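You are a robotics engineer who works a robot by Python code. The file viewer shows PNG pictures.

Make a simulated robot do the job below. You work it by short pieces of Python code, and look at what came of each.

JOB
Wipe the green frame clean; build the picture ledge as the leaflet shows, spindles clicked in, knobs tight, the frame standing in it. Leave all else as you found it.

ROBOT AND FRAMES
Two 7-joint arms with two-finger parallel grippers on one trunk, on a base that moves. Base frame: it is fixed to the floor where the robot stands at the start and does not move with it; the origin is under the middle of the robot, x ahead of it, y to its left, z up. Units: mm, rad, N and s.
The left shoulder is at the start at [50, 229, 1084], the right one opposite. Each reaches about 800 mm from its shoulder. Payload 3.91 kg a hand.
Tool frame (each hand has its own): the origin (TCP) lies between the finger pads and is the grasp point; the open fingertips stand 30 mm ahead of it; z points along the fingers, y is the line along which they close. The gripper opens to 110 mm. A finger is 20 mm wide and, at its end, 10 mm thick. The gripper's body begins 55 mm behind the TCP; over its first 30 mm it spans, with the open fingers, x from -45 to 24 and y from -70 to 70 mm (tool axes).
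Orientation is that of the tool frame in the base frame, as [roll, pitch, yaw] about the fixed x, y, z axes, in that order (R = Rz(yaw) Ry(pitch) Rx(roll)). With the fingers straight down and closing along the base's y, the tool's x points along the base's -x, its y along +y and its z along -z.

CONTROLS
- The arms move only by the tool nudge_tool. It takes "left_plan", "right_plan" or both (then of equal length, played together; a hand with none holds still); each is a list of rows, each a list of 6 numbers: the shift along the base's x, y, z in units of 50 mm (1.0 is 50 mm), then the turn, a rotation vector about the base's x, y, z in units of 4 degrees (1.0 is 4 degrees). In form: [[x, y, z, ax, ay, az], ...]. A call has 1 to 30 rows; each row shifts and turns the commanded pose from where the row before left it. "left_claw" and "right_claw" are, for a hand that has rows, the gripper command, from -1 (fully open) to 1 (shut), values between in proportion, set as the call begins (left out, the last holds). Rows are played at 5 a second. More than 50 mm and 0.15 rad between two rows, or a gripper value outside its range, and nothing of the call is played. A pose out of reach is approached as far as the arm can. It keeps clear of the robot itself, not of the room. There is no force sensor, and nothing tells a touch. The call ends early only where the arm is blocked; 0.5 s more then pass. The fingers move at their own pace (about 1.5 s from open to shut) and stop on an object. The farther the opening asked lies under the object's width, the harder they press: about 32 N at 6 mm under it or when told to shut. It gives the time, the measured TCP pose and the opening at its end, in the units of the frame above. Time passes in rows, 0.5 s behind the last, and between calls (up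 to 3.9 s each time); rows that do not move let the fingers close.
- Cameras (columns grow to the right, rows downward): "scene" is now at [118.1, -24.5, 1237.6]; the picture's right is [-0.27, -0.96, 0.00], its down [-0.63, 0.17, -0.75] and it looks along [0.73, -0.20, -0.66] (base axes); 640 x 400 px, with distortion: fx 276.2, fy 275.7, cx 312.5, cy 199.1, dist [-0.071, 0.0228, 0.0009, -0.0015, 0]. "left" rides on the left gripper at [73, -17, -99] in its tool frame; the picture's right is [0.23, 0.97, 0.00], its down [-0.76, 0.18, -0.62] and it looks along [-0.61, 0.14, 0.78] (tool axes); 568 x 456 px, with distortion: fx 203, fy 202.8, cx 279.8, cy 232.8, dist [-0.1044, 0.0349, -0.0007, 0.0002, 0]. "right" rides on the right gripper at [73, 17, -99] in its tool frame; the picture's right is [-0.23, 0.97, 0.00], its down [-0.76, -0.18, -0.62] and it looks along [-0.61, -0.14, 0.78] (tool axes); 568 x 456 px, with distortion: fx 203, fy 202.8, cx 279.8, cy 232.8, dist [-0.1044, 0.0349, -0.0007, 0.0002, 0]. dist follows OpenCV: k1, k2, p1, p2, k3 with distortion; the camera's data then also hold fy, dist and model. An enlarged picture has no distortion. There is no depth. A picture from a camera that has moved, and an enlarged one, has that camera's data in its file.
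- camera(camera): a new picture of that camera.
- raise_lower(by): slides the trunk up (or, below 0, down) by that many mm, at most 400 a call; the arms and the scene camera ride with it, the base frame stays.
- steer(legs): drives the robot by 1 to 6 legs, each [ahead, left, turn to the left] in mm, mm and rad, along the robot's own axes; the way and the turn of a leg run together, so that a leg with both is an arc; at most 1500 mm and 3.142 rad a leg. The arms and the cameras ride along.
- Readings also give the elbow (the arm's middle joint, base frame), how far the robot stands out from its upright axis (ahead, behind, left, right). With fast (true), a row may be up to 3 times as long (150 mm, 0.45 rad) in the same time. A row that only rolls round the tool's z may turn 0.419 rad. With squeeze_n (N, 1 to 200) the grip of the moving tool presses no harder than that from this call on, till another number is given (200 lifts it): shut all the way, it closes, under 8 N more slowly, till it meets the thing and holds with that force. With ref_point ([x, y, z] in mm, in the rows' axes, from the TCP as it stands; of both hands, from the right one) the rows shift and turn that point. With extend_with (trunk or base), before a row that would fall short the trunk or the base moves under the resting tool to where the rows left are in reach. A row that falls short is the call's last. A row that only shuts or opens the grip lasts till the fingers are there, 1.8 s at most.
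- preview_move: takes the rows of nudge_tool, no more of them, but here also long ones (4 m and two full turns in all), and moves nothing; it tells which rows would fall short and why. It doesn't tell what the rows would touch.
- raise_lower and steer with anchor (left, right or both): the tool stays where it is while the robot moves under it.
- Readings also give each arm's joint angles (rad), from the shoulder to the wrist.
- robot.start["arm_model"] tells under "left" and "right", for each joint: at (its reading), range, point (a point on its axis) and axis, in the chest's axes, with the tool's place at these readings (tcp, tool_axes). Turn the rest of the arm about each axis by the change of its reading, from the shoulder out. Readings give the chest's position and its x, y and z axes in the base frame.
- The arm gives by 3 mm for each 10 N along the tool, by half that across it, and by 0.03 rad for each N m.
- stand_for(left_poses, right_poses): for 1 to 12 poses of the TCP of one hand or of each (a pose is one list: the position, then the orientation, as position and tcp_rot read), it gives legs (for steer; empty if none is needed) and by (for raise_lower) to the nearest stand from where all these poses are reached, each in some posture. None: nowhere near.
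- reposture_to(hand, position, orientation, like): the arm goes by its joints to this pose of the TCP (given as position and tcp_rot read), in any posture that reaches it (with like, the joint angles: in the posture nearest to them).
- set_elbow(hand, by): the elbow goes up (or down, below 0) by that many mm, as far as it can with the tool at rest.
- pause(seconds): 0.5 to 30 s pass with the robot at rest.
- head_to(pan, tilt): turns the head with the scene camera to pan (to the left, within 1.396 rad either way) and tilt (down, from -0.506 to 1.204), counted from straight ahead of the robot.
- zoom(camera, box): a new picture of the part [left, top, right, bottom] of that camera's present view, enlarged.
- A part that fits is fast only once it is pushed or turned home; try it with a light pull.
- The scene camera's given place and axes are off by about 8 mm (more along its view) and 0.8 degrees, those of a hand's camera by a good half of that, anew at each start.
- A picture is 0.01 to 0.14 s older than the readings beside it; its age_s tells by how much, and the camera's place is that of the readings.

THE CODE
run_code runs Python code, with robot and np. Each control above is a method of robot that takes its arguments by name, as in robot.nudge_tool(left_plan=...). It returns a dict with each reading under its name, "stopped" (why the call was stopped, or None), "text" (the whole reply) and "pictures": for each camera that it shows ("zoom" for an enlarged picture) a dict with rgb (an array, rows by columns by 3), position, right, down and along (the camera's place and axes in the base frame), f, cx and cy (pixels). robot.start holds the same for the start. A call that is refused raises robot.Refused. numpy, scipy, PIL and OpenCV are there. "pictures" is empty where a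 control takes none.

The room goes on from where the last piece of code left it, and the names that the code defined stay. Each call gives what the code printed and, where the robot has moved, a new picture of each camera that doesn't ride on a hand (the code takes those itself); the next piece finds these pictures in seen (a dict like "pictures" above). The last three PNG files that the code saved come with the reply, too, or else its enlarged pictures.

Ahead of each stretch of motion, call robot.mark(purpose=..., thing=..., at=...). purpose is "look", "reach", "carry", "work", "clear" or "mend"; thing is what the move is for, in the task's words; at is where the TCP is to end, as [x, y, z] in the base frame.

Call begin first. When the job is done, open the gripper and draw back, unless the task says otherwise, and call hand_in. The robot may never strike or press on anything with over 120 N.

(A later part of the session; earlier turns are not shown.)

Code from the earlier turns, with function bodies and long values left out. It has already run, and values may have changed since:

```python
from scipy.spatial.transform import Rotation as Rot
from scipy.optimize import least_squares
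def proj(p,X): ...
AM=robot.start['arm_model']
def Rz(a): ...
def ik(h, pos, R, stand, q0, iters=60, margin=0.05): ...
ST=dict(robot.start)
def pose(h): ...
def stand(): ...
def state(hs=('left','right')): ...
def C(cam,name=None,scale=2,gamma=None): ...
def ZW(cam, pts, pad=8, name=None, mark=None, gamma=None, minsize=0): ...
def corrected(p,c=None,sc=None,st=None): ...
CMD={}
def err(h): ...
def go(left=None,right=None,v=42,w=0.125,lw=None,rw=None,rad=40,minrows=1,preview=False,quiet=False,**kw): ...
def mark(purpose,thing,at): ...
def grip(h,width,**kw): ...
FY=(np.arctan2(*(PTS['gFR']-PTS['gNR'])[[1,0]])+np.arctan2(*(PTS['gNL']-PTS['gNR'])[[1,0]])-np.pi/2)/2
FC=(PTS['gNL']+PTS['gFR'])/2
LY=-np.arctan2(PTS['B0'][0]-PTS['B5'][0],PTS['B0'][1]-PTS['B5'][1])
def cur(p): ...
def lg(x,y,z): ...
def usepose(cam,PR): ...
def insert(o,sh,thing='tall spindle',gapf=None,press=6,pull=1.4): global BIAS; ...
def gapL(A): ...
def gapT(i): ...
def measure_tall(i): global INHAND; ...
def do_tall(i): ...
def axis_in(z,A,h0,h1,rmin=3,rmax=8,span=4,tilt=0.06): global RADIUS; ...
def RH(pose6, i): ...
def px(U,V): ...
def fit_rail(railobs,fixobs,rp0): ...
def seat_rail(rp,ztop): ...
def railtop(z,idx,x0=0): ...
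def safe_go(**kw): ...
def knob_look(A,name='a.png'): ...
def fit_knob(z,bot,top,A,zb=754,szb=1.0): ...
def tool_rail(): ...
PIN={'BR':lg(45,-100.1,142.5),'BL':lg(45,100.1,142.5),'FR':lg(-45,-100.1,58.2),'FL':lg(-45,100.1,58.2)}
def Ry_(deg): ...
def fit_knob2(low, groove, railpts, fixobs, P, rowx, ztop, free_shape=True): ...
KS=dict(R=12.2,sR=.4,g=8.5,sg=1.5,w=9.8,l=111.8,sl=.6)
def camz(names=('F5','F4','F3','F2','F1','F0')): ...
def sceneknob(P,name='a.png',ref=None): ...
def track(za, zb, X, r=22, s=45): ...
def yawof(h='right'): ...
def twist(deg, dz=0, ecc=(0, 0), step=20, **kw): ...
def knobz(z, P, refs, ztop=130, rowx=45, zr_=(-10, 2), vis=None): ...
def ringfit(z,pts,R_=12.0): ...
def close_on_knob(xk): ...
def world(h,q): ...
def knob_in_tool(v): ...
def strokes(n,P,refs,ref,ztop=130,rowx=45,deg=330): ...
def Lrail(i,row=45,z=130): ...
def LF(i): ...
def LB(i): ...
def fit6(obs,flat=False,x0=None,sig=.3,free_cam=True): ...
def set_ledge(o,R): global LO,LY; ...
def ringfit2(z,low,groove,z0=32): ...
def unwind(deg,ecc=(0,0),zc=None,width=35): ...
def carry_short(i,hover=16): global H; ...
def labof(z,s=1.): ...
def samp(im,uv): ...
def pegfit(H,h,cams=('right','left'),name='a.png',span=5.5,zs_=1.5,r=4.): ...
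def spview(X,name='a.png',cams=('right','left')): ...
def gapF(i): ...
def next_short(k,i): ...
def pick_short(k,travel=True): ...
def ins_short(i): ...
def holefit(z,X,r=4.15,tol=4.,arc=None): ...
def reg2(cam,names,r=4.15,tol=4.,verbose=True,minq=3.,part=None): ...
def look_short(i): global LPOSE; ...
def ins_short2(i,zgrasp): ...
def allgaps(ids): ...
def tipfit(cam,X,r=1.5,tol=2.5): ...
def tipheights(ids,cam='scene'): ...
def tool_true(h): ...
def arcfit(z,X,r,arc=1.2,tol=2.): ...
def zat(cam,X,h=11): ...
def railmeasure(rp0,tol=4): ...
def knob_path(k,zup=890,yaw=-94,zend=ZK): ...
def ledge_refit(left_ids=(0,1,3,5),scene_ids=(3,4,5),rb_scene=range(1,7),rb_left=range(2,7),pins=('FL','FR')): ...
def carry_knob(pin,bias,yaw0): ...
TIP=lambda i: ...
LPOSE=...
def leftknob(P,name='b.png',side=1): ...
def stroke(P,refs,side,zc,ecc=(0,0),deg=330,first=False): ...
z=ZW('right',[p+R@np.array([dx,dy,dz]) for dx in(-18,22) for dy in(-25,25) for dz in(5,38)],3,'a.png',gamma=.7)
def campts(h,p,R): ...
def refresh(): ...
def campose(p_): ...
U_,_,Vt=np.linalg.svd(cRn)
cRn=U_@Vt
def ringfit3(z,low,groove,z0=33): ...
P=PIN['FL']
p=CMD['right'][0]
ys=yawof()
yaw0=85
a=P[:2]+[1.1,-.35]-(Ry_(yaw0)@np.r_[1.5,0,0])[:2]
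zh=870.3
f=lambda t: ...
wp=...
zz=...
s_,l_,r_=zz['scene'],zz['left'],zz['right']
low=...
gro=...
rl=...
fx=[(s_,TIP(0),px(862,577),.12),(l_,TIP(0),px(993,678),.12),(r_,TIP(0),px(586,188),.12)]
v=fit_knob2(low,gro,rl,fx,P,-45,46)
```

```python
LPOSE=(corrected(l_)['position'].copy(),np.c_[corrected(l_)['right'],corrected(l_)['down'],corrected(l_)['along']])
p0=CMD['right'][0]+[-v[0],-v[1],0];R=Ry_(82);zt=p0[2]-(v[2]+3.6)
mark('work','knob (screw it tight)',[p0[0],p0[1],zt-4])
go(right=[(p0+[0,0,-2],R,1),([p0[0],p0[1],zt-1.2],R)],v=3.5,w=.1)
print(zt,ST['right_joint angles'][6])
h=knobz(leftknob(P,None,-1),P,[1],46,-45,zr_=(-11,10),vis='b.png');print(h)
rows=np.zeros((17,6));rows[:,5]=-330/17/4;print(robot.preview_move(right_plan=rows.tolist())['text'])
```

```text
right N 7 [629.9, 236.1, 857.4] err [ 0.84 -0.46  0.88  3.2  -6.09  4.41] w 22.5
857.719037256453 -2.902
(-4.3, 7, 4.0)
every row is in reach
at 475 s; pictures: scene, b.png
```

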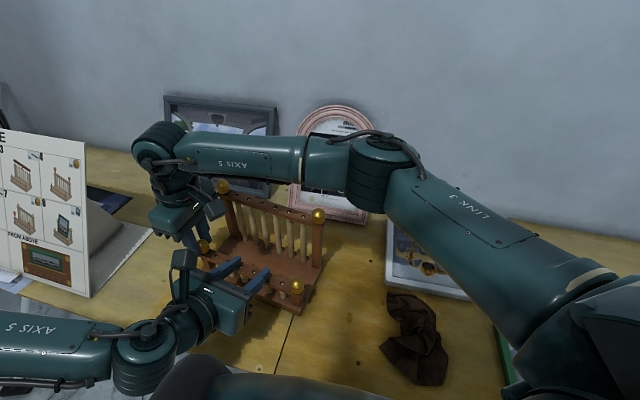

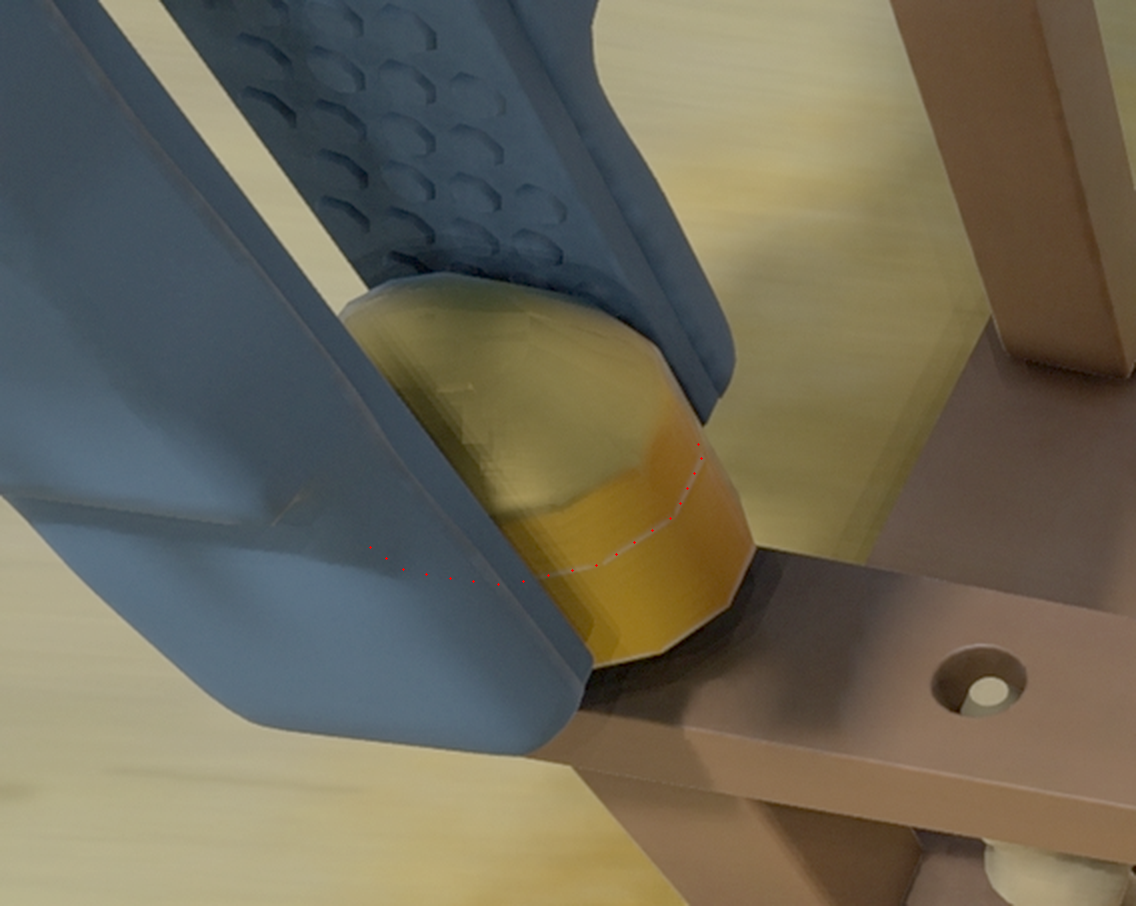

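```python
h=stroke(P,[1],-1,856.2,(1.6,0),first=True)
p,R=pose('right');z=ZW('right',[p+R@np.array([dx,dy,dz]) for dx in(-18,22) for dy in(-25,25) for dz in(5,38)],3,'a.png',gamma=.7)
```

```text
twist -330 yaw 112 cmdz 855.5 err [-1.64 -0.36 -0.52 -5.99  1.44  6.81] w 22.5 q7 2.768 left [-11.44 -21.67  -3.21]
right w 34.7 err [-0.54 -1.16 -1.92  4.03  3.36  4.83]
unwound yaw 82 q7 -2.897 err [-0.84 -0.17 -3.1  -1.21 -1.44  7.42] w 34.7
  knob (-4.8, 6, 4.4) left [ -0.4   -1.96   7.58 -11.83 -23.64  -3.21]
at 483 s; pictures: scene, b.png, a.png
```

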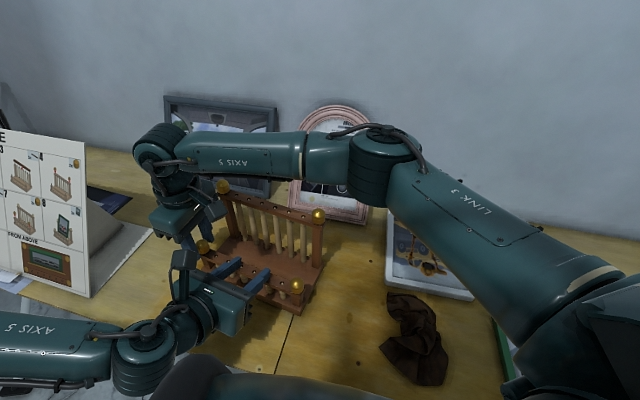

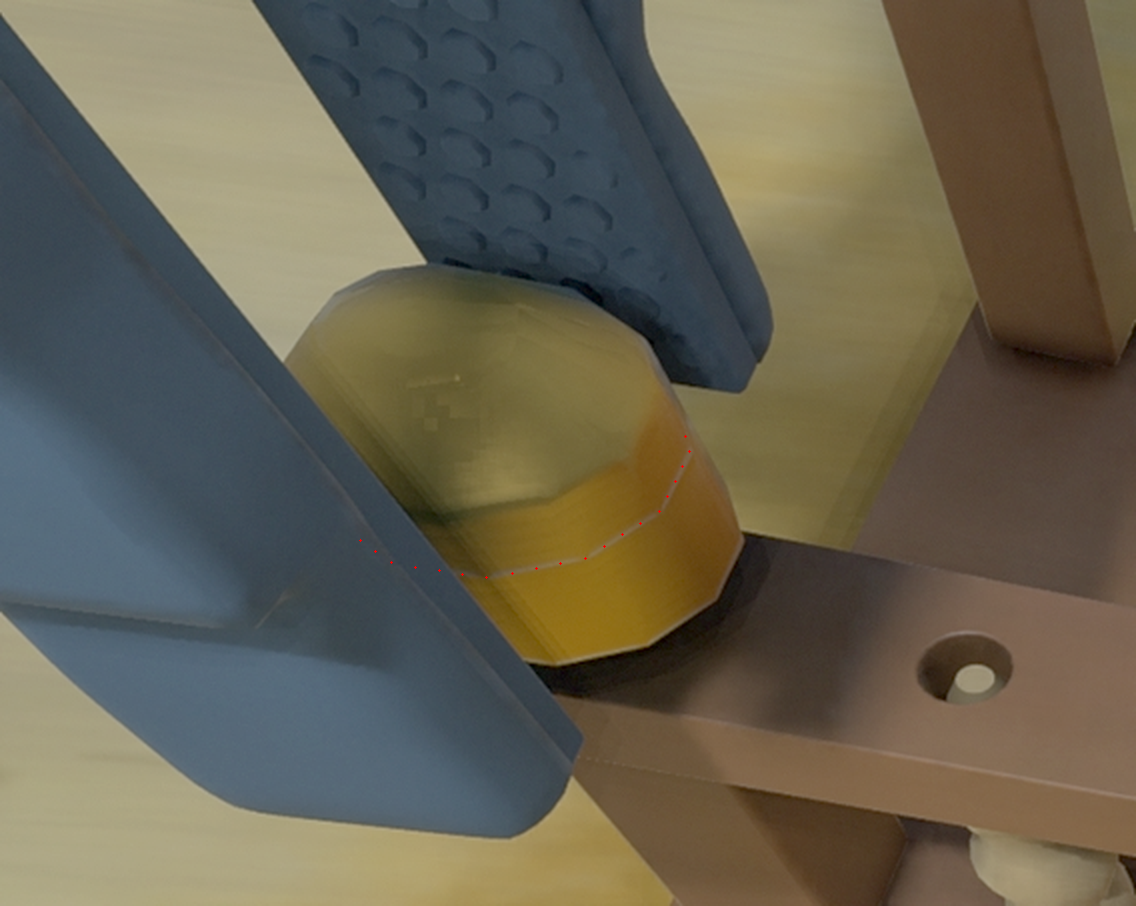

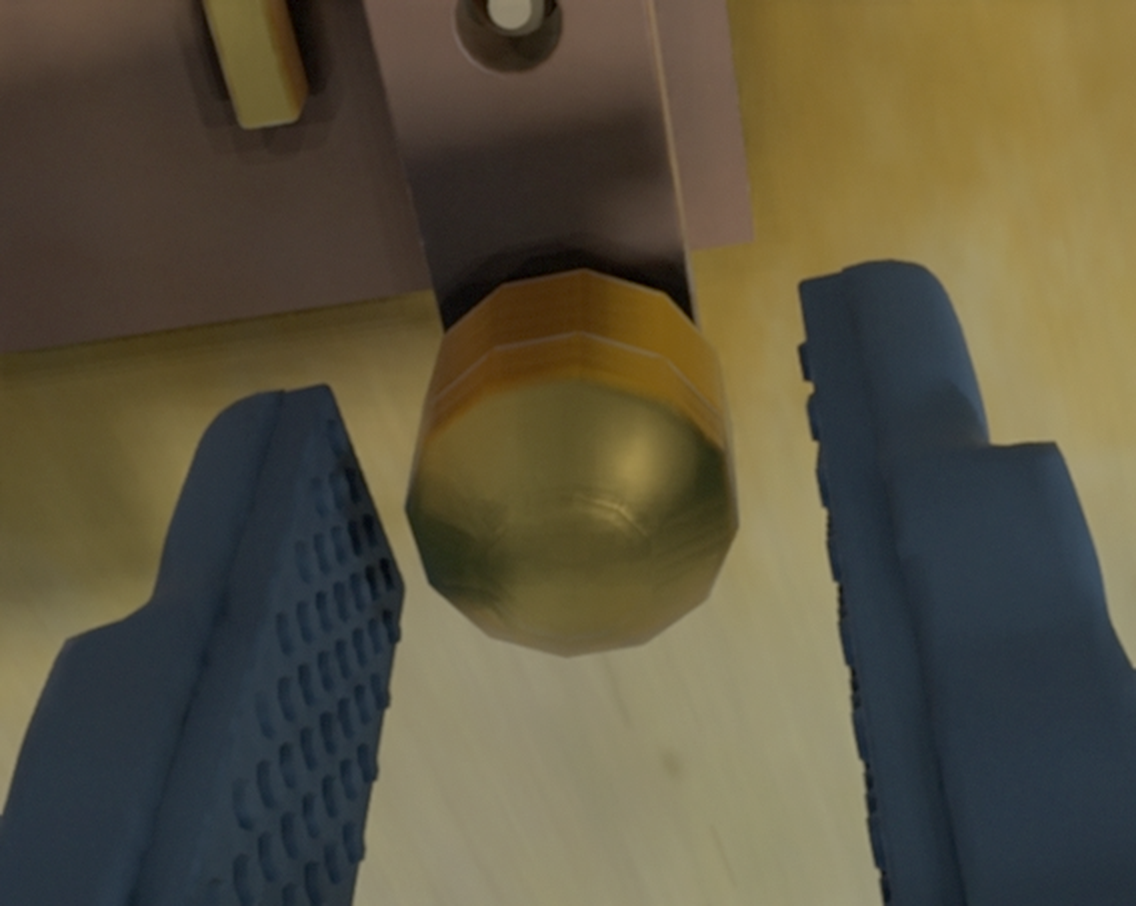

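```python
for tgt in (853.0,852.4,852.0):
    h=stroke(P,[1],-1,tgt-err('right')[2])
    if h is None: break
```

```text
right w 22.6 err [-0.54 -0.67 -2.8  -0.77 -5.54  3.42]
twist -330 yaw 112 cmdz 855.2 err [-0.04 -1.57 -2.5  -7.66  2.92  3.81] w 22.4 q7 2.786 left [-11.44 -21.67  -3.21]
right w 35.4 err [ 0.56  0.03 -4.    2.18  2.6   2.83]
unwound yaw 82 q7 -2.894 err [-1.14 -1.17 -2.3   3.88 -1.14  3.42] w 35.4
  knob (-5.7, 12, 4.3) left [ -0.3   -1.86   7.58 -11.83 -23.64  -3.21]
right w 23.3 err [-0.64 -1.17 -2.    3.61 -3.12  4.42]
twist -330 yaw 112 cmdz 855.1 err [-0.34 -2.57 -2.3  -6.91  1.08  1.81] w 22.5 q7 2.784 left [-12.42 -24.53  -4.13]
right w 34.5 err [ 0.36 -0.77 -4.2   1.26  2.23  0.83]
unwound yaw 82 q7 -2.897 err [ 0.26 -0.77 -4.3   1.62 -2.84  2.42] w 34.5
  knob (-6.65, 23, 5.1) left [ -0.3   -1.76   7.58 -12.04 -22.57  -4.12]
right w 23.1 err [ 0.76 -1.07 -4.    1.62 -2.84  1.42]
twist -330 yaw 112 cmdz 853.7 err [ 0.36 -1.17 -2.5  -5.61  0.52  4.82] w 23.1 q7 2.793 left [-12.42 -24.53  -4.13]
right w 35.0 err [-0.34 -1.27 -4.6   1.15 -0.17  2.82]
unwound yaw 82 q7 -2.894 err [-1.34 -2.37 -3.5   1.63 -2.84  5.42] w 35.0
  knob (-7.55, 24, 4.6) left [ -0.2   -1.76   7.58 -12.42 -24.53  -4.13]
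at 510 s; pictures: scene, b.png
```

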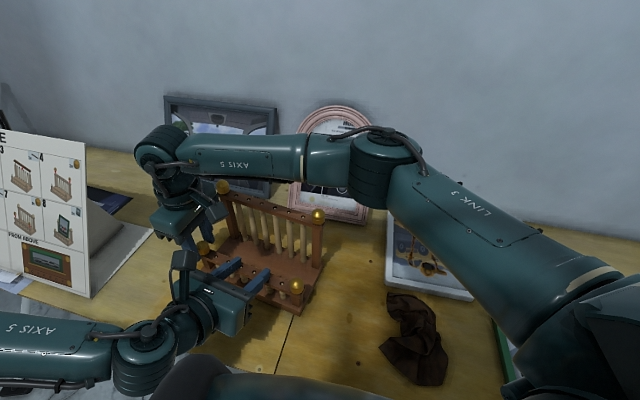

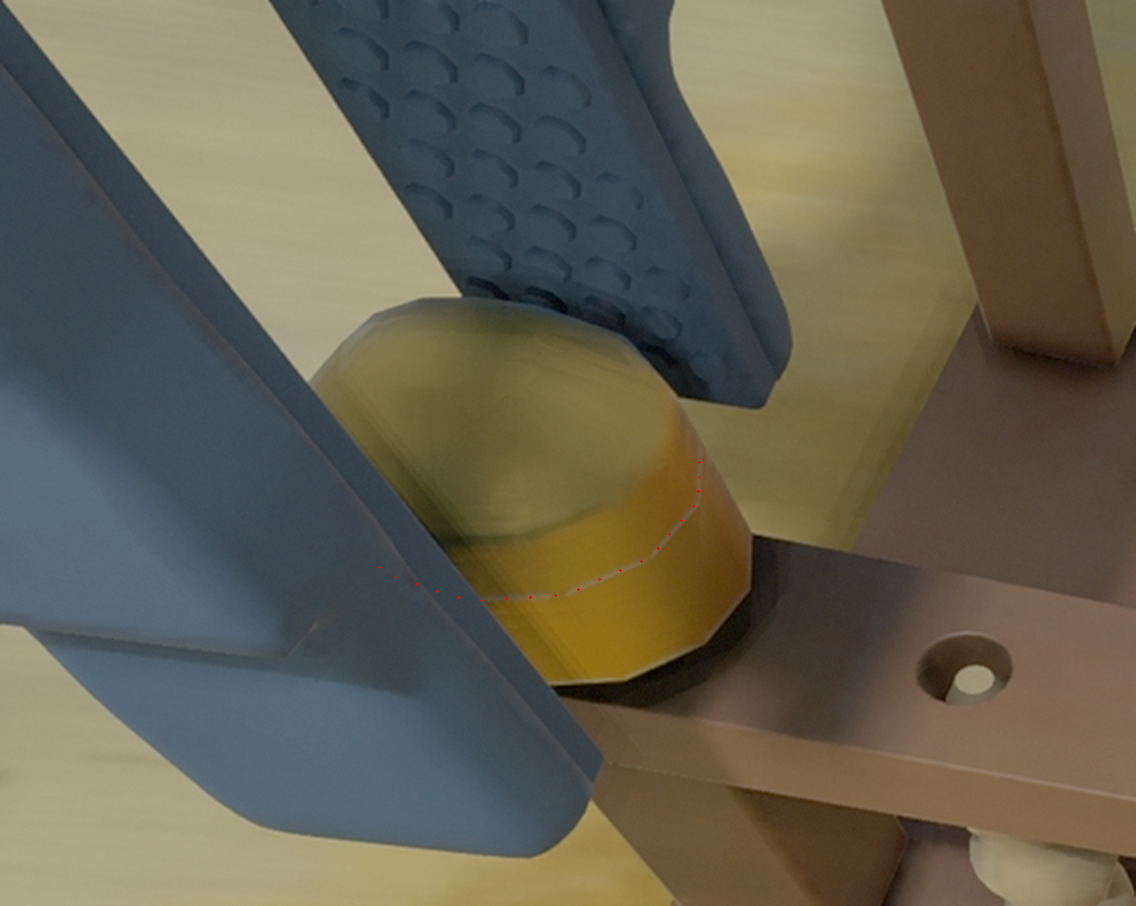

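```python
grip('right',0)
if 21<ST['right_width']<24.5:
    twist(-255,-.3)
    print(knobz(leftknob(P,None,-1),P,[1],46,-45,zr_=(-11,0),vis='b.png'))
```

```text
right w 22.6 err [ 1.06 -1.27 -4.2   1.49 -3.83  5.42]
twist -255 yaw -173 cmdz 856.0 err [-0.04 -3.67 -5.1  -4.07 -4.53 -1.18] w 23.3 q7 1.531 left [-12.42 -24.53  -4.13]
(-7.95, 2, 5.4)
at 514 s; pictures: scene, b.png
```

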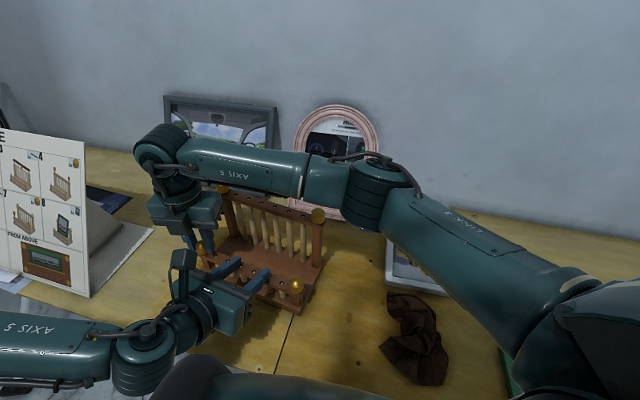

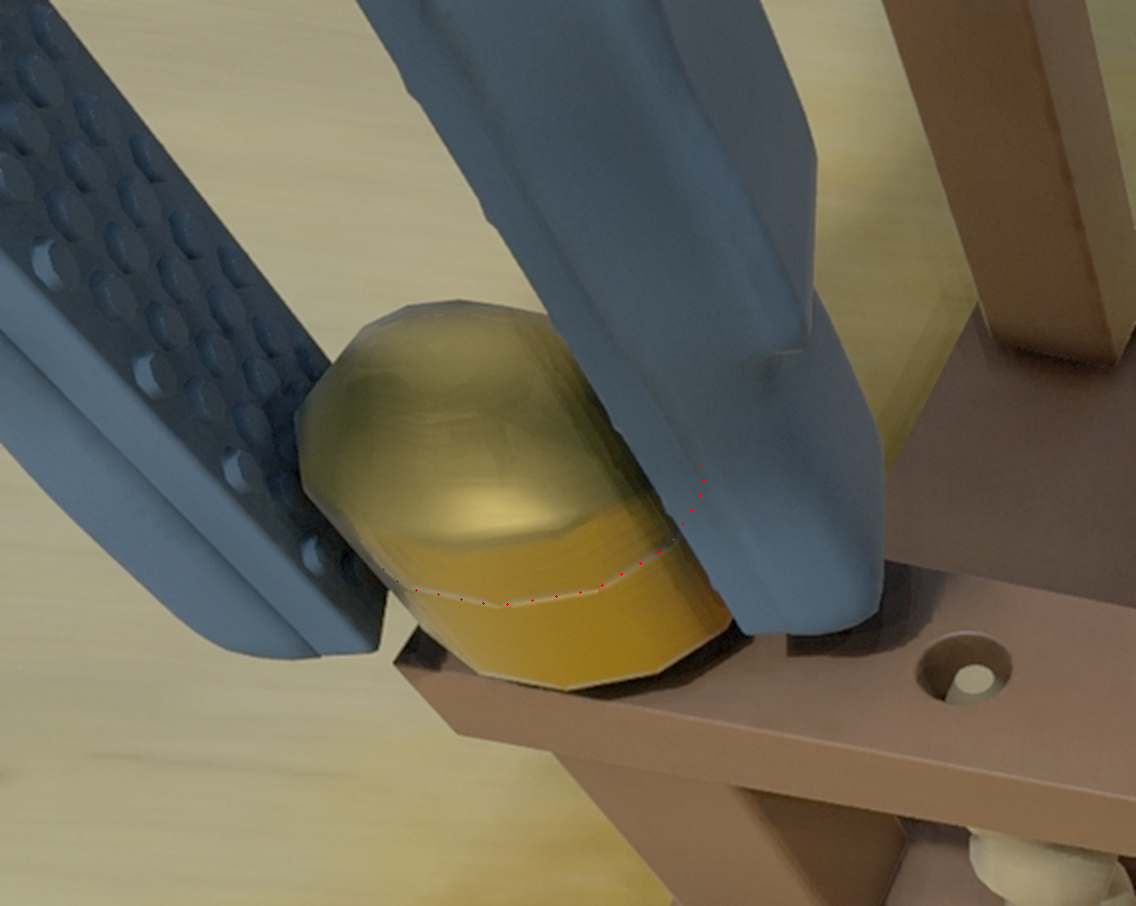

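```python
twist(-20,.5,step=10)
print(knobz(leftknob(P,None,-1),P,[1],46,-45,zr_=(-11,0),vis='b.png'))
C('scene','a.png',2);
```

```text
twist -20 yaw 167 cmdz 856.5 err [-0.94 -1.57 -4.1  -6.26 -6.77  2.87] w 22.9 q7 1.871 left [-12.42 -24.53  -4.13]
(-7.95, 1, 4.2)
at 515 s; pictures: scene, b.png, a.png
```

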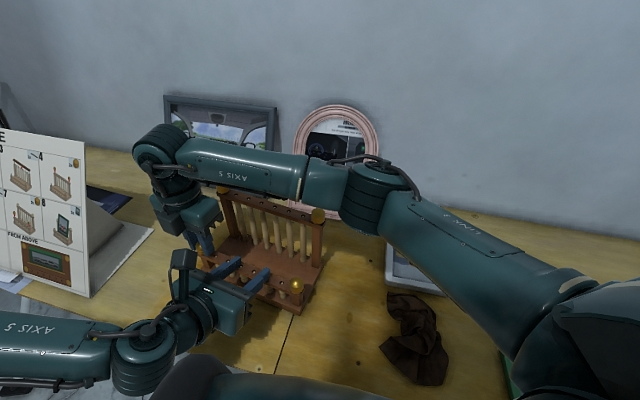

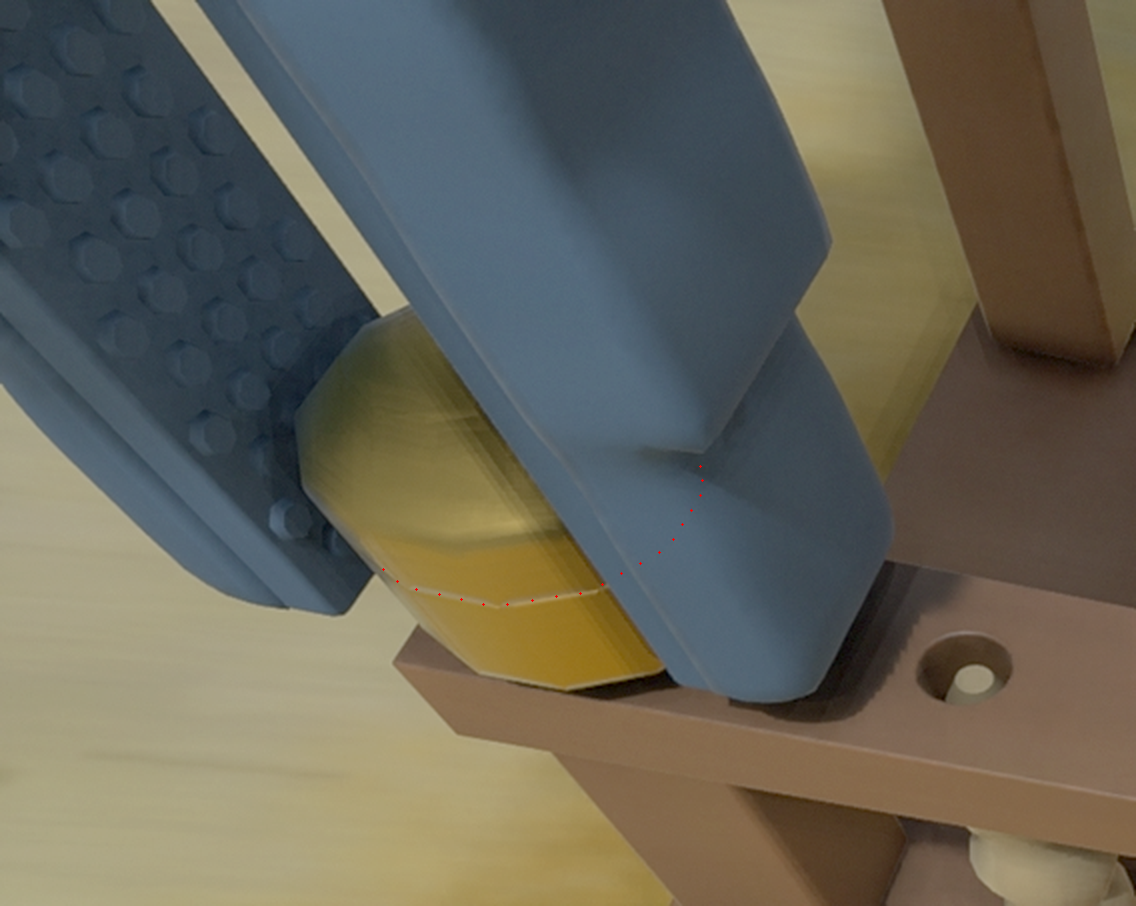

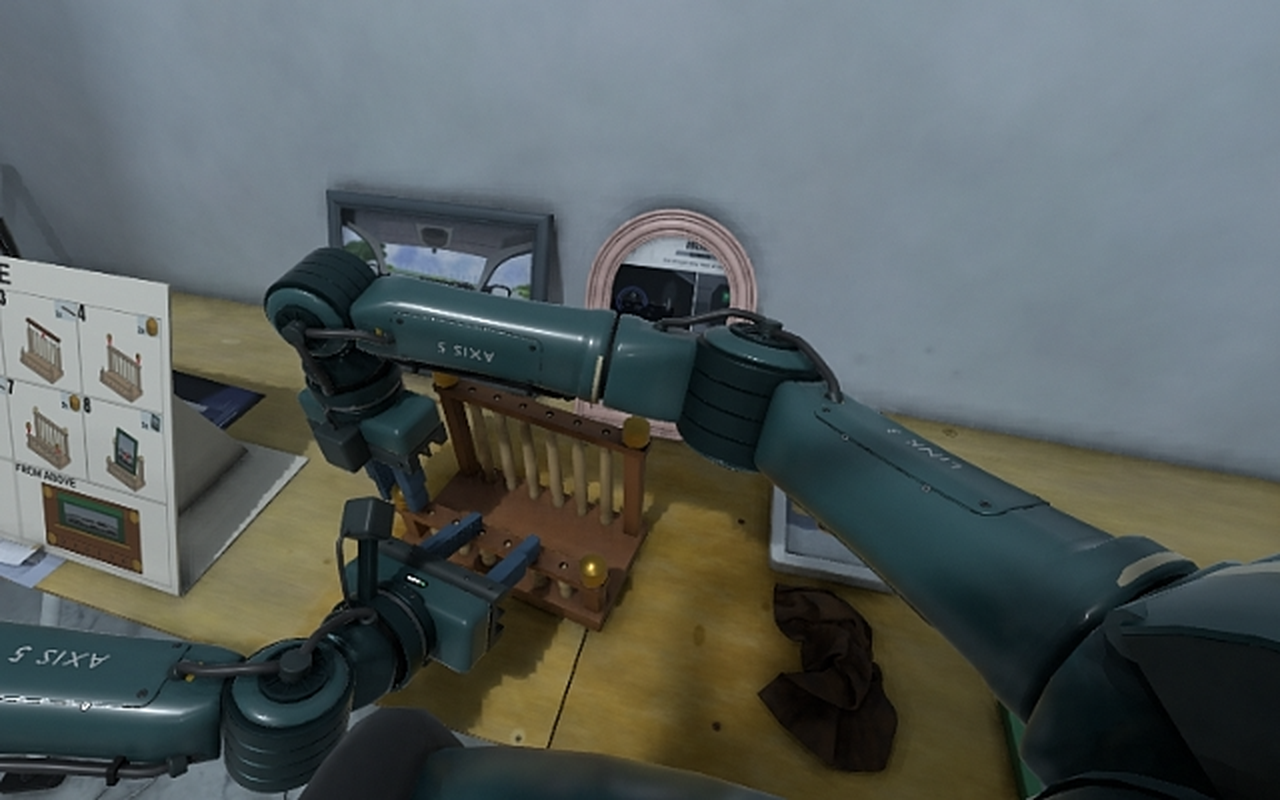

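```python
print(FC,np.degrees(FY))
st=stand();rng=np.random.default_rng(0)
def sols(h,pos,R,n=40):
    lo,hi=np.array(AM[h]['range']).T;out=[]
    for k in range(n):
        q,e,er,Pj=ik(h,pos,R,st,rng.uniform(lo,hi)*.8,margin=.1)
        if e<1 and er<.01: out.append((min((q-lo).min(),(hi-q).min()),q,Pj[3]))
    return sorted(out,key=lambda t:-t[0])
def Rflat(az,el,s):
    # fingers to azimuth az, el above horizon; s=+1: tool y up
    z=np.array([np.cos(az)*np.cos(el),np.sin(az)*np.cos(el),np.sin(el)]);n=np.array([-np.cos(az)*np.sin(el),-np.sin(az)*np.sin(el),np.cos(el)])
    y=s*n;return np.c_[np.cross(y,z),y,z]
for s in(1,-1):
    print('pinch s',s,'cam side',Rflat(FY,0,s)[:,0])
    for m,q,el in sols('right',[400,-390,754.5],Rflat(FY,0,s))[:6]: print('  ',round(m,2),q.round(2),el.round(0))
th=np.radians(15.3)
for s in(1,-1):
    Rp=Rflat(LY+np.pi,-np.pi/2+th,s);print('place s',s,'z',Rp[:,2],'cam',Rp[:,0],'y',Rp[:,1])
    for m,q,el in sols('left',lg(45.8,0,193.6),Rp)[:5]: print('  ',round(m,2),q.round(2),el.round(0))
```

```text
[ 580.21 -399.52  761.01] -3.0042647044326483
pinch s 1 cam side [0.05 1.   0.  ]
   0.1 [ 1.88  2.29  2.46  1.86 -1.87 -1.9  -2.15] [ 306. -525. 1000.]
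   0.1 [ 1.89  2.29  2.46  1.86 -1.87 -1.9  -2.16] [ 307. -525. 1000.]
   0.1 [1.89 2.29 2.45 1.86 1.28 1.91 0.99] [ 307. -525. 1000.]
   0.1 [ 1.89  2.29  2.45  1.86 -1.86 -1.91 -2.16] [ 307. -525.  999.]
   0.1 [1.88 2.3  2.47 1.86 1.27 1.9  0.99] [ 305. -524. 1001.]
   0.1 [1.88 2.3  2.47 1.86 1.27 1.9  0.99] [ 305. -524. 1001.]
pinch s -1 cam side [-0.05 -1.    0.  ]
code10:27: RuntimeWarning: divide by zero encountered in scalar divide
  s=min(1,0.4/np.abs(dq).max());q=np.clip(q+s*dq,lo,hi)
   0.1 [ 1.88  2.3   2.47  1.86  1.27  1.9  -2.15] [ 305. -524. 1001.]
   0.1 [ 1.89  2.29  2.45  1.86  1.28  1.91 -2.16] [ 307. -525. 1000.]
place s 1 z [-0.26  0.05 -0.96] cam [-0.21 -0.98  0.  ] y [-0.94  0.2   0.26]
   0.2 [ 1.8  -0.2  -1.79  0.79  2.   -1.8   1.87] [ 473.  233. 1146.]
   0.17 [ 1.88 -0.23 -1.98  0.79 -0.95  1.73 -1.32] [ 470.  224. 1165.]
   0.15 [ 1.75 -0.2  -1.67  0.79  1.87 -1.85  1.89] [ 475.  237. 1131.]
   0.14 [ 1.74 -0.19 -1.64  0.79 -1.3   1.86 -1.25] [ 475.  237. 1129.]
   0.13 [ 1.72 -0.19 -1.61  0.79  1.81 -1.88  1.9 ] [ 476.  238. 1125.]
place s -1 z [-0.26  0.05 -0.96] cam [0.21 0.98 0.  ] y [ 0.94 -0.2  -0.26]
   0.16 [ 1.92 -0.25 -2.06  0.79  2.27 -1.7  -1.34] [ 468.  219. 1173.]
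   0.14 [ 1.73 -0.19 -1.63  0.79  1.83 -1.87 -1.25] [ 476.  237. 1127.]
   0.13 [ 1.73 -0.19 -1.63  0.79  1.83 -1.87 -1.25] [ 476.  237. 1127.]
   0.13 [ 1.96 -0.27 -2.18  0.79 -0.74  1.66  1.76] [ 466.  210. 1183.]
   0.12 [ 1.71 -0.19 -1.59  0.79 -1.35  1.89  1.9 ] [ 476.  238. 1123.]
at 515 s; pictures: none, as the robot has not moved
```

```python
import warnings;warnings.filterwarnings('ignore')
azH,elH=np.radians(55),np.radians(30);uH=Rflat(azH,elH,1)[:,2];HR=np.array([470,-250,900.]);HL=HR+199*uH
for hd in(0,-.2,-.35):
    st=(235,-50,hd,1080);print('== heading',hd)
    for nm,h,pos,R in [('prepinch','right',[345,-387,756],Rflat(FY,0,1)),('pinch','right',[400,-390,754.5],Rflat(FY,0,1)),('hoR','right',HR,Rflat(azH,elH,1)),('hoL','left',HL,Rflat(azH+np.pi,-elH,1)),('high','left',lg(20,0,285),Rflat(LY+np.pi,-np.radians(78),1)),('place','left',lg(45.8,0,193.6),Rflat(LY+np.pi,-np.pi/2+th,1))]:
        S_=sols(h,pos,R,24);print(nm,len(S_))
        for m,q,el in S_[:2]: print('    ',round(m,2),q.round(2),el.round(0))
```

```text
== heading 0
prepinch 9
     0.22 [-0.68  1.23 -1.22  2.   -1.85 -1.79 -2.32] [ 215. -565.  982.]
     0.2 [ 2.1   1.99  2.36  2.   -1.95 -1.63 -2.27] [ 171. -556.  997.]
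pinch 18
     0.34 [-0.81  1.23 -0.89  2.06 -1.79 -1.58 -2.3 ] [ 209. -566.  990.]
     0.23 [2.26 1.93 2.33 2.06 1.33 1.55 0.85] [ 200. -564.  992.]
hoR 19
     0.3 [ 0.92  1.4  -2.22  2.22  0.78  1.36  1.26] [ 333. -581. 1028.]
     0.3 [-0.02  1.42 -1.21  2.22  0.68  1.26  1.38] [ 291. -583. 1015.]
hoL 11
     0.7 [ 1.31  0.45 -1.21  1.81 -0.94  1.19  0.63] [ 564.  297. 1012.]
     0.7 [ 1.27  0.44 -1.17  1.81 -0.97  1.21  0.65] [ 563.  294. 1003.]
high 7
     0.33 [ 2.38  0.5  -2.23  1.58  2.38 -1.59  2.14] [ 488.  313. 1273.]
     0.33 [ 2.26  0.56 -2.05  1.58 -0.88  1.68 -0.92] [ 500.  330. 1246.]
place 9
     0.39 [ 2.    0.53 -2.    1.51 -1.03  1.62 -0.92] [ 540.  321. 1187.]
     0.29 [ 1.88  0.57 -1.82  1.51 -1.13  1.71 -0.87] [ 545.  330. 1158.]
== heading -0.2
prepinch 14
     0.45 [-0.44  1.31 -1.3   2.07 -1.85 -1.55 -2.32] [ 144. -566.  989.]
     0.42 [-0.29  1.32 -1.46  2.06  1.32  1.59  0.82] [ 155. -569.  987.]
pinch 13
     0.42 [ 0.22  1.31 -1.84  2.09  1.48  1.55  0.79] [ 196. -576.  982.]
     0.42 [-0.62  1.26 -0.89  2.09  1.34  1.31  0.83] [ 128. -558.  982.]
hoR 12
     0.36 [-0.53  0.01  0.25  2.16  2.22 -1.36 -0.04] [ 101. -263.  802.]
     0.35 [ 0.11  1.25 -1.12  2.16  0.53  1.04  1.66] [ 203. -571.  966.]
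hoL 14
     0.51 [ 1.75  0.78 -1.73  2.01 -0.54  0.85  0.39] [ 597.  318. 1118.]
     0.51 [ 1.44  0.77 -1.37  2.01 -0.81  0.99  0.61] [ 599.  317. 1054.]
high 13
     0.31 [ 2.42  0.84 -2.19  1.78  2.25 -1.69  2.32] [ 523.  349. 1238.]
     0.29 [ 2.39  0.85 -2.14  1.78  2.23 -1.72  2.34] [ 526.  352. 1230.]
place 16
     0.34 [ 2.03  0.87 -1.99  1.73  2.04 -1.66  2.35] [ 566.  346. 1168.]
     0.2 [ 2.29  0.75 -2.36  1.73  2.22 -1.48  2.24] [ 554.  323. 1225.]
== heading -0.35
prepinch 20
     0.25 [2.72 1.83 2.   2.09 1.27 1.3  0.86] [  72. -549.  989.]
     0.19 [-0.96  1.13 -0.47  2.09 -2.06 -1.06 -2.17] [  10. -506.  985.]
pinch 17
     0.42 [ 0.07  1.29 -1.52  2.09  1.44  1.26  0.8 ] [ 112. -560.  974.]
     0.42 [-0.14  1.28 -1.28  2.09  1.4   1.2   0.81] [  95. -553.  972.]
hoR 12
     0.42 [-0.41  0.19  0.01  2.09  2.27 -1.22 -0.09] [  86. -304.  793.]
     0.42 [-0.03  0.99 -0.79  2.09  0.16  0.88  2.1 ] [ 125. -522.  899.]
hoL 14
     0.37 [ 2.12  0.92 -2.16  2.15 -0.28  0.71  0.18] [ 608.  310. 1174.]
     0.37 [ 1.43  1.   -1.36  2.15 -0.82  0.93  0.65] [ 618.  321. 1058.]
high 10
     0.36 [-0.36  2.2   0.57  1.91 -0.84  1.64 -0.83] [ 523.  349. 1252.]
     0.35 [-0.34  2.22  0.53  1.91 -0.83  1.63 -0.84] [ 520.  347. 1258.]
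place 16
     0.4 [-0.69  2.16  0.64  1.88  2.15 -1.52  2.31] [ 567.  339. 1211.]
     0.32 [ 2.17  1.11 -2.11  1.88  2.02 -1.68  2.41] [ 578.  355. 1159.]
at 515 s; pictures: none, as the robot has not moved
```

```python
st=stand();cB=np.array([235.7,-48.7,0])
def before(pos,R,hd): D=Rz(0.469-hd);return cB+D@(np.array(pos,float)-cB),D@R
def chain(h,poses,start=None):
    rows=[];p,R=CMD[h] if start is None else start
    for pos,R2 in poses:
        pos=np.array(pos,float);rows.append(np.r_[(pos-p)/50,np.degrees(Rot.from_matrix(R2@R.T).as_rotvec())/4]);p,R=pos,R2
    return np.array(rows)
def emulate(h,poses,st_=None,q=None,start=None,verbose=True):
    q=np.array(ST[h+'_joint angles']) if q is None else q;p,R=CMD[h] if start is None else start;st_=stand() if st_ is None else st_
    for pos,R2 in poses:
        pos=np.array(pos,float);rv=Rot.from_matrix(R2@R.T).as_rotvec();n=int(max(np.linalg.norm(pos-p)/15,np.linalg.norm(rv)/.06))+1;me=0
        for t in np.arange(1,n+1)/n:
            q,e,er,Pj=ik(h,p+t*(pos-p),Rot.from_rotvec(rv*t).as_matrix()@R,st_,q);me=max(me,e,er*200)
        if verbose: print('   ',pos.round(0),q.round(2),'el',Pj[3].round(0),'err %.1f'%me)
        p,R=pos,R2
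    return q
hd=-.15
for s in(-1,1):
    Rpush=Ry_(-183);seq=[([628,233,905],CMD['right'][1]),([640,-130,905],Ry_(-188)),([690,-405,840],Rpush),([690,-405,781],Rpush),([608,-401,781],Rpush),([600,-420,880],Rpush)]
    seq+=[before(*x,hd) for x in [([345,-450,820],Rot.from_rotvec(.5*Rot.from_matrix(Rflat(FY,0,s)@(Rz(hd-.469)@Rpush).T).as_rotvec()).as_matrix()@Rz(hd-.469)@Rpush),([345,-387,756],Rflat(FY,0,s)),([400,-390,754.5],Rflat(FY,0,s)),([400,-390,810],Rflat(FY,np.radians(5),s)),(HR,Rflat(azH,elH,s))]]
    print('s',s,robot.preview_move(right_plan=chain('right',seq).tolist())['text']);emulate('right',seq)
```

```text
s -1 right hand would fall short: row 8, 9, 10, 11 (row 8: joint 2, 3 at its end (1 is at the shoulder); short by 58.0 mm and 0.576 rad; another posture of the arm reaches the last pose; with extend_with the robot looks for a place from which the rows are in reach)
    [628. 233. 905.] [ 1.39 -0.07 -1.25  1.18 -1.87  1.81  1.89] el [ 635.  -61. 1031.] err 0.0
    [ 640. -130.  905.] [ 1.09  1.15 -0.98  2.33 -1.61  1.81  1.72] el [ 624. -422. 1025.] err 0.0
    [ 690. -405.  840.] [ 0.87  1.98 -1.27  2.03 -1.48  1.14  0.6 ] el [ 446. -530. 1153.] err 0.0
    [ 690. -405.  781.] [ 0.82  1.88 -1.39  1.98 -1.58  0.99  0.64] el [ 471. -527. 1136.] err 0.0
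    [ 608. -401.  781.] [ 0.78  2.07 -1.52  2.24 -1.7   0.83  0.75] el [ 427. -527. 1176.] err 0.0
    [ 600. -420.  880.] [ 0.86  2.35 -1.32  2.3  -1.38  1.04  0.49] el [ 355. -512. 1217.] err 0.0
    [ 558. -312.  820.] [ 1.23  2.51 -2.17  2.46 -0.87  0.25 -0.13] el [ 266. -514. 1150.] err 2.7
    [ 521. -261.  756.] [ 1.39  2.52 -2.52  2.31  0.52  0.65 -1.36] el [ 252. -515. 1108.] err 110.5
    [ 568. -231.  754.] [ 1.56  2.52 -2.52  2.34  0.47  0.47 -1.29] el [ 251. -516. 1067.] err 109.7
    [ 568. -231.  810.] [ 1.5   2.52 -2.52  2.4   0.65  0.59 -1.48] el [ 250. -516. 1081.] err 103.7
    [543. -77. 900.] [ 1.25  1.18 -2.46  2.17  0.88  1.34 -1.86] el [ 614. -433. 1025.] err 87.8
s 1 right hand would fall short: row 7, 8, 9, 10, 11 (row 7: joint 4 at its end (1 is at the shoulder); short by 101.0 mm and 0.942 rad; another posture of the arm reaches the last pose; with extend_with the robot looks for a place from which the rows are in reach)
    [628. 233. 905.] [ 1.39 -0.07 -1.25  1.18 -1.87  1.81  1.89] el [ 635.  -61. 1031.] err 0.0
    [ 640. -130.  905.] [ 1.09  1.15 -0.98  2.33 -1.61  1.81  1.72] el [ 624. -422. 1025.] err 0.0
    [ 690. -405.  840.] [ 0.87  1.98 -1.27  2.03 -1.48  1.14  0.6 ] el [ 446. -530. 1153.] err 0.0
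    [ 690. -405.  781.] [ 0.82  1.88 -1.39  1.98 -1.58  0.99  0.64] el [ 471. -527. 1136.] err 0.0
    [ 608. -401.  781.] [ 0.78  2.07 -1.52  2.24 -1.7   0.83  0.75] el [ 427. -527. 1176.] err 0.0
    [ 600. -420.  880.] [ 0.86  2.35 -1.32  2.3  -1.38  1.04  0.49] el [ 355. -512. 1217.] err 0.0
    [ 558. -312.  820.] [ 1.63  2.52 -2.34  2.46 -2.81  0.52  0.08] el [ 254. -516. 1053.] err 87.9
    [ 521. -261.  756.] [ 1.48  2.52 -2.52  2.24 -2.81 -0.65 -1.17] el [ 250. -516. 1087.] err 103.7
    [ 568. -231.  754.] [ 1.61  2.52 -2.52  2.3  -2.81 -0.47 -1.14] el [ 252. -515. 1055.] err 105.9
    [ 568. -231.  810.] [ 1.64  2.52 -2.52  2.31 -2.81 -0.57 -1.16] el [ 252. -515. 1047.] err 98.3
    [543. -77. 900.] [ 1.21  1.2  -2.41  2.17 -2.27 -1.32 -1.84] el [ 610. -438. 1023.] err 85.4
at 515 s; pictures: scene
```

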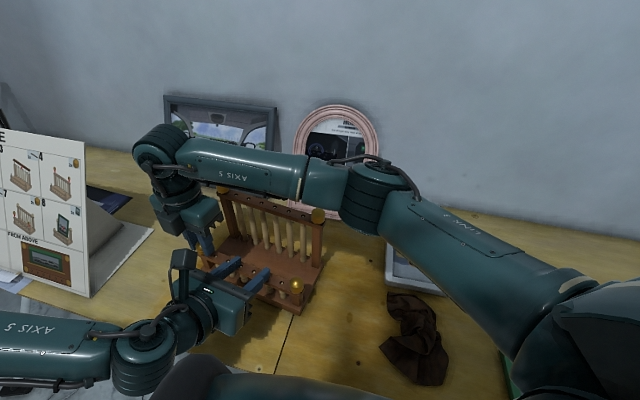

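```python
def mixR(Ra,Rb,t): return Rot.from_rotvec(t*Rot.from_matrix(Rb@Ra.T).as_rotvec()).as_matrix()@Ra
for hd in(-.1,-.3):
  for ypush,s in((-183,-1),(-183,1),(-93,-1),(-93,1),(-3,1),(-3,-1)):
    Rpush=Ry_(ypush);yb=ypush+np.degrees(.469-hd)
    seq=[([628,233,905],CMD['right'][1]),([650,0,905],Ry_((-193+yb)/2)),([660,-80,905],Ry_(yb))]
    Rp=Rflat(FY,0,s)
    seq+=[before(*x,hd) for x in [([690,-405,840],Rpush),([690,-405,781],Rpush),([608,-401,781],Rpush),([600,-401,860],Rpush),([470,-400,870],mixR(Rpush,Rp,.5)),([350,-387,850],Rp),([350,-387,756],Rp),([400,-390,754.5],Rp),([400,-390,810],Rflat(FY,np.radians(5),s)),(HR,Rflat(azH,elH,s))]]
    print('hd',hd,ypush,'s',s,robot.preview_move(right_plan=chain('right',seq).tolist())['text'][:170])
```

```text
hd -0.1 -183 s -1 right hand would fall short: row 8, 9, 10 (row 8: joint 4 at its end (1 is at the shoulder); short by 26.0 mm and 0.209 rad; another posture of the arm reaches the last p
hd -0.1 -183 s 1 right hand would fall short: row 8, 9, 10, 11, 12, 13 (row 8: joint 4 at its end (1 is at the shoulder); short by 64.0 mm and 0.524 rad; another posture of the arm reache
hd -0.1 -93 s -1 right hand would fall short: row 8, 9, 10, 11, 12, 13 (row 8: joint 4, 6 at its end (1 is at the shoulder); short by 45.0 mm and 0.524 rad; another posture of the arm rea
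hd -0.1 -93 s 1 right hand would fall short: row 8, 9, 10, 11, 12, 13 (row 8: joint 4 at its end (1 is at the shoulder); short by 60.0 mm and 0.367 rad; another posture of the arm reache
hd -0.1 -3 s 1 right hand would fall short: row 8, 9, 10 (row 8: joint 4 at its end (1 is at the shoulder); short by 25.0 mm and 0.209 rad; another posture of the arm reaches the last p
hd -0.1 -3 s -1 right hand would fall short: row 8, 9, 10, 11, 12, 13 (row 8: joint 4 at its end (1 is at the shoulder); short by 64.0 mm and 0.524 rad; another posture of the arm reache
hd -0.3 -183 s -1 right hand would fall short: row 9 (row 9: joint 4 at its end (1 is at the shoulder); short by 111.0 mm and 0.942 rad; another posture of the arm reaches the last pose; w
hd -0.3 -183 s 1 right hand would fall short: row 8, 9, 10, 11, 12, 13 (row 8: joint 4 at its end (1 is at the shoulder); short by 41.0 mm and 0.314 rad; another posture of the arm reache
hd -0.3 -93 s -1 right hand would fall short: row 8, 9, 10, 11, 12, 13 (row 8: joint 4, 6 at its end (1 is at the shoulder); short by 14.0 mm and 0.14 rad; another posture of the arm reac
hd -0.3 -93 s 1 right hand would fall short: row 8, 9, 10, 11, 12, 13 (row 8: joint 4 at its end (1 is at the shoulder); short by 35.0 mm and 0.209 rad; another posture of the arm reache
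hd -0.3 -3 s 1 right hand would fall short: row 9 (row 9: joint 4 at its end (1 is at the shoulder); short by 110.0 mm and 0.942 rad; another posture of the arm reaches the last pose; w
hd -0.3 -3 s -1 right hand would fall short: row 8, 9, 10, 11, 12, 13 (row 8: joint 4 at its end (1 is at the shoulder); short by 40.0 mm and 0.314 rad; another posture of the arm reache
at 515 s; pictures: scene
```

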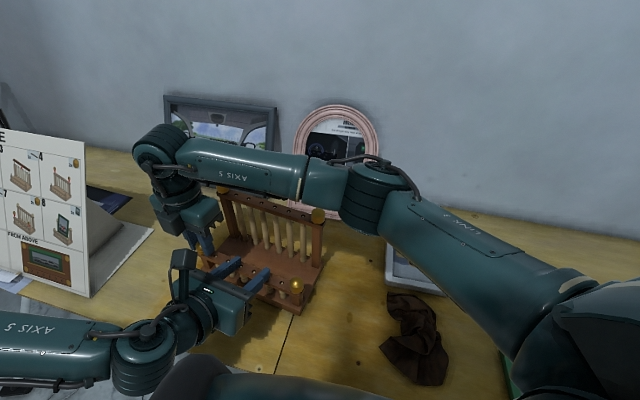

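```python
def before(pos,R,hd,dz=0): D=Rz(0.469-hd);return cB+D@(np.array(pos,float)-cB)-[0,0,dz],D@R
def rseq(hd,dz,ypush,s):
    Rpush=Ry_(ypush);yb=ypush+np.degrees(.469-hd)
    seq=[([628,233,905],CMD['right'][1]),([650,0,905],Ry_((-193+yb)/2)),([660,-80,905],Ry_(yb))]
    Rp=Rflat(FY,0,s)
    seq+=[before(*x,hd,dz) for x in [([690,-405,840],Rpush),([690,-405,781],Rpush),([608,-401,781],Rpush),([603,-403,830],Rpush),([500,-440,840],mixR(Rpush,Rp,.4)),([390,-440,822],mixR(Rpush,Rp,.8)),([350,-400,785],Rp),([350,-387,756],Rp),([400,-390,754.5],Rp),([410,-390,800],Rflat(FY,np.radians(5),s)),(HR,Rflat(azH,elH,s))]]
    return seq
for hd in(0,-.15,-.3):
  for dz in(0,70):
    for ypush,s in((-183,-1),(-3,1)):
        print('hd',hd,dz,ypush,'s',s,robot.preview_move(right_plan=chain('right',rseq(hd,dz,ypush,s)).tolist())['text'][:150])
emulate('right',rseq(-.15,0,-183,-1));
```

```text
hd 0 0 -183 s -1 right hand would fall short: row 9, 10, 11, 12, 13, 14 (row 9: joint 2, 3 at its end (1 is at the shoulder); short by 4.0 mm and 0.035 rad; another po
hd 0 0 -3 s 1 right hand would fall short: row 9, 10, 11, 12, 13, 14 (row 9: joint 2, 7 at its end (1 is at the shoulder); short by 66.0 mm and 0.489 rad; another p
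hd 0 70 -183 s -1 every row is in reach
hd 0 70 -3 s 1 every row is in reach
hd -0.15 0 -183 s -1 right hand would fall short: row 10, 11, 12, 13, 14 (row 10: joint 2, 3 at its end (1 is at the shoulder); short by 66.0 mm and 0.419 rad; another pos
hd -0.15 0 -3 s 1 right hand would fall short: row 9, 10, 11, 12, 13, 14 (row 9: joint 2, 7 at its end (1 is at the shoulder); short by 43.0 mm and 0.314 rad; another p
hd -0.15 70 -183 s -1 every row is in reach
hd -0.15 70 -3 s 1 every row is in reach
hd -0.3 0 -183 s -1 every row is in reach
hd -0.3 0 -3 s 1 every row is in reach
hd -0.3 70 -183 s -1 right hand would fall short: row 9, 10, 11, 12, 13, 14 (row 9: the arm can't take that pose from this posture; short by 81.0 mm and 0.611 rad; another
hd -0.3 70 -3 s 1 right hand would fall short: row 9, 10, 11, 12, 13, 14 (row 9: the arm can't take that pose from this posture; short by 81.0 mm and 0.611 rad; another
    [628. 233. 905.] [ 1.39 -0.07 -1.25  1.18 -1.87  1.81  1.89] el [ 635.  -61. 1031.] err 0.0
    [650.   0. 905.] [ 1.24  0.68 -1.13  2.03 -1.71  1.88  1.57] el [ 679. -286. 1006.] err 0.0
    [660. -80. 905.] [ 1.19  0.96 -1.08  2.18 -1.65  1.83  1.05] el [ 654. -371. 1019.] err 0.0
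    [812. -75. 840.] [ 1.17  0.84 -1.15  1.56 -1.83  1.68  0.56] el [ 665. -336. 1003.] err 0.0
    [812. -75. 781.] [ 1.08  0.82 -1.19  1.51 -1.9   1.56  0.53] el [ 659. -334.  982.] err 0.0
    [ 743. -120.  781.] [ 0.98  1.04 -1.19  1.87 -1.89  1.53  0.68] el [ 631. -398.  991.] err 0.0
    [ 740. -124.  830.] [ 1.05  1.08 -1.14  1.93 -1.8   1.63  0.7 ] el [ 632. -404. 1008.] err 0.0
    [ 678. -214.  840.] [ 0.76  1.9  -1.31  2.35 -1.6   0.36  0.8 ] el [ 470. -525. 1145.] err 0.0
    [ 588. -278.  822.] [ 1.58  2.52 -2.52  2.32  0.19  0.42 -1.27] el [ 251. -515. 1064.] err 3.2
    [ 533. -269.  785.] [ 1.38  2.52 -2.52  2.33  0.6   0.68 -1.43] el [ 252. -515. 1112.] err 88.0
    [ 525. -258.  756.] [ 1.41  2.52 -2.52  2.31  0.52  0.64 -1.36] el [ 251. -515. 1105.] err 110.2
    [ 568. -231.  754.] [ 1.56  2.52 -2.52  2.34  0.47  0.47 -1.29] el [ 251. -516. 1067.] err 109.7
    [ 576. -226.  800.] [ 1.55  2.52 -2.52  2.39  0.61  0.54 -1.44] el [ 251. -516. 1070.] err 105.3
    [543. -77. 900.] [ 1.26  1.18 -2.47  2.17  0.89  1.34 -1.86] el [ 616. -432. 1026.] err 92.7
at 515 s; pictures: scene
```

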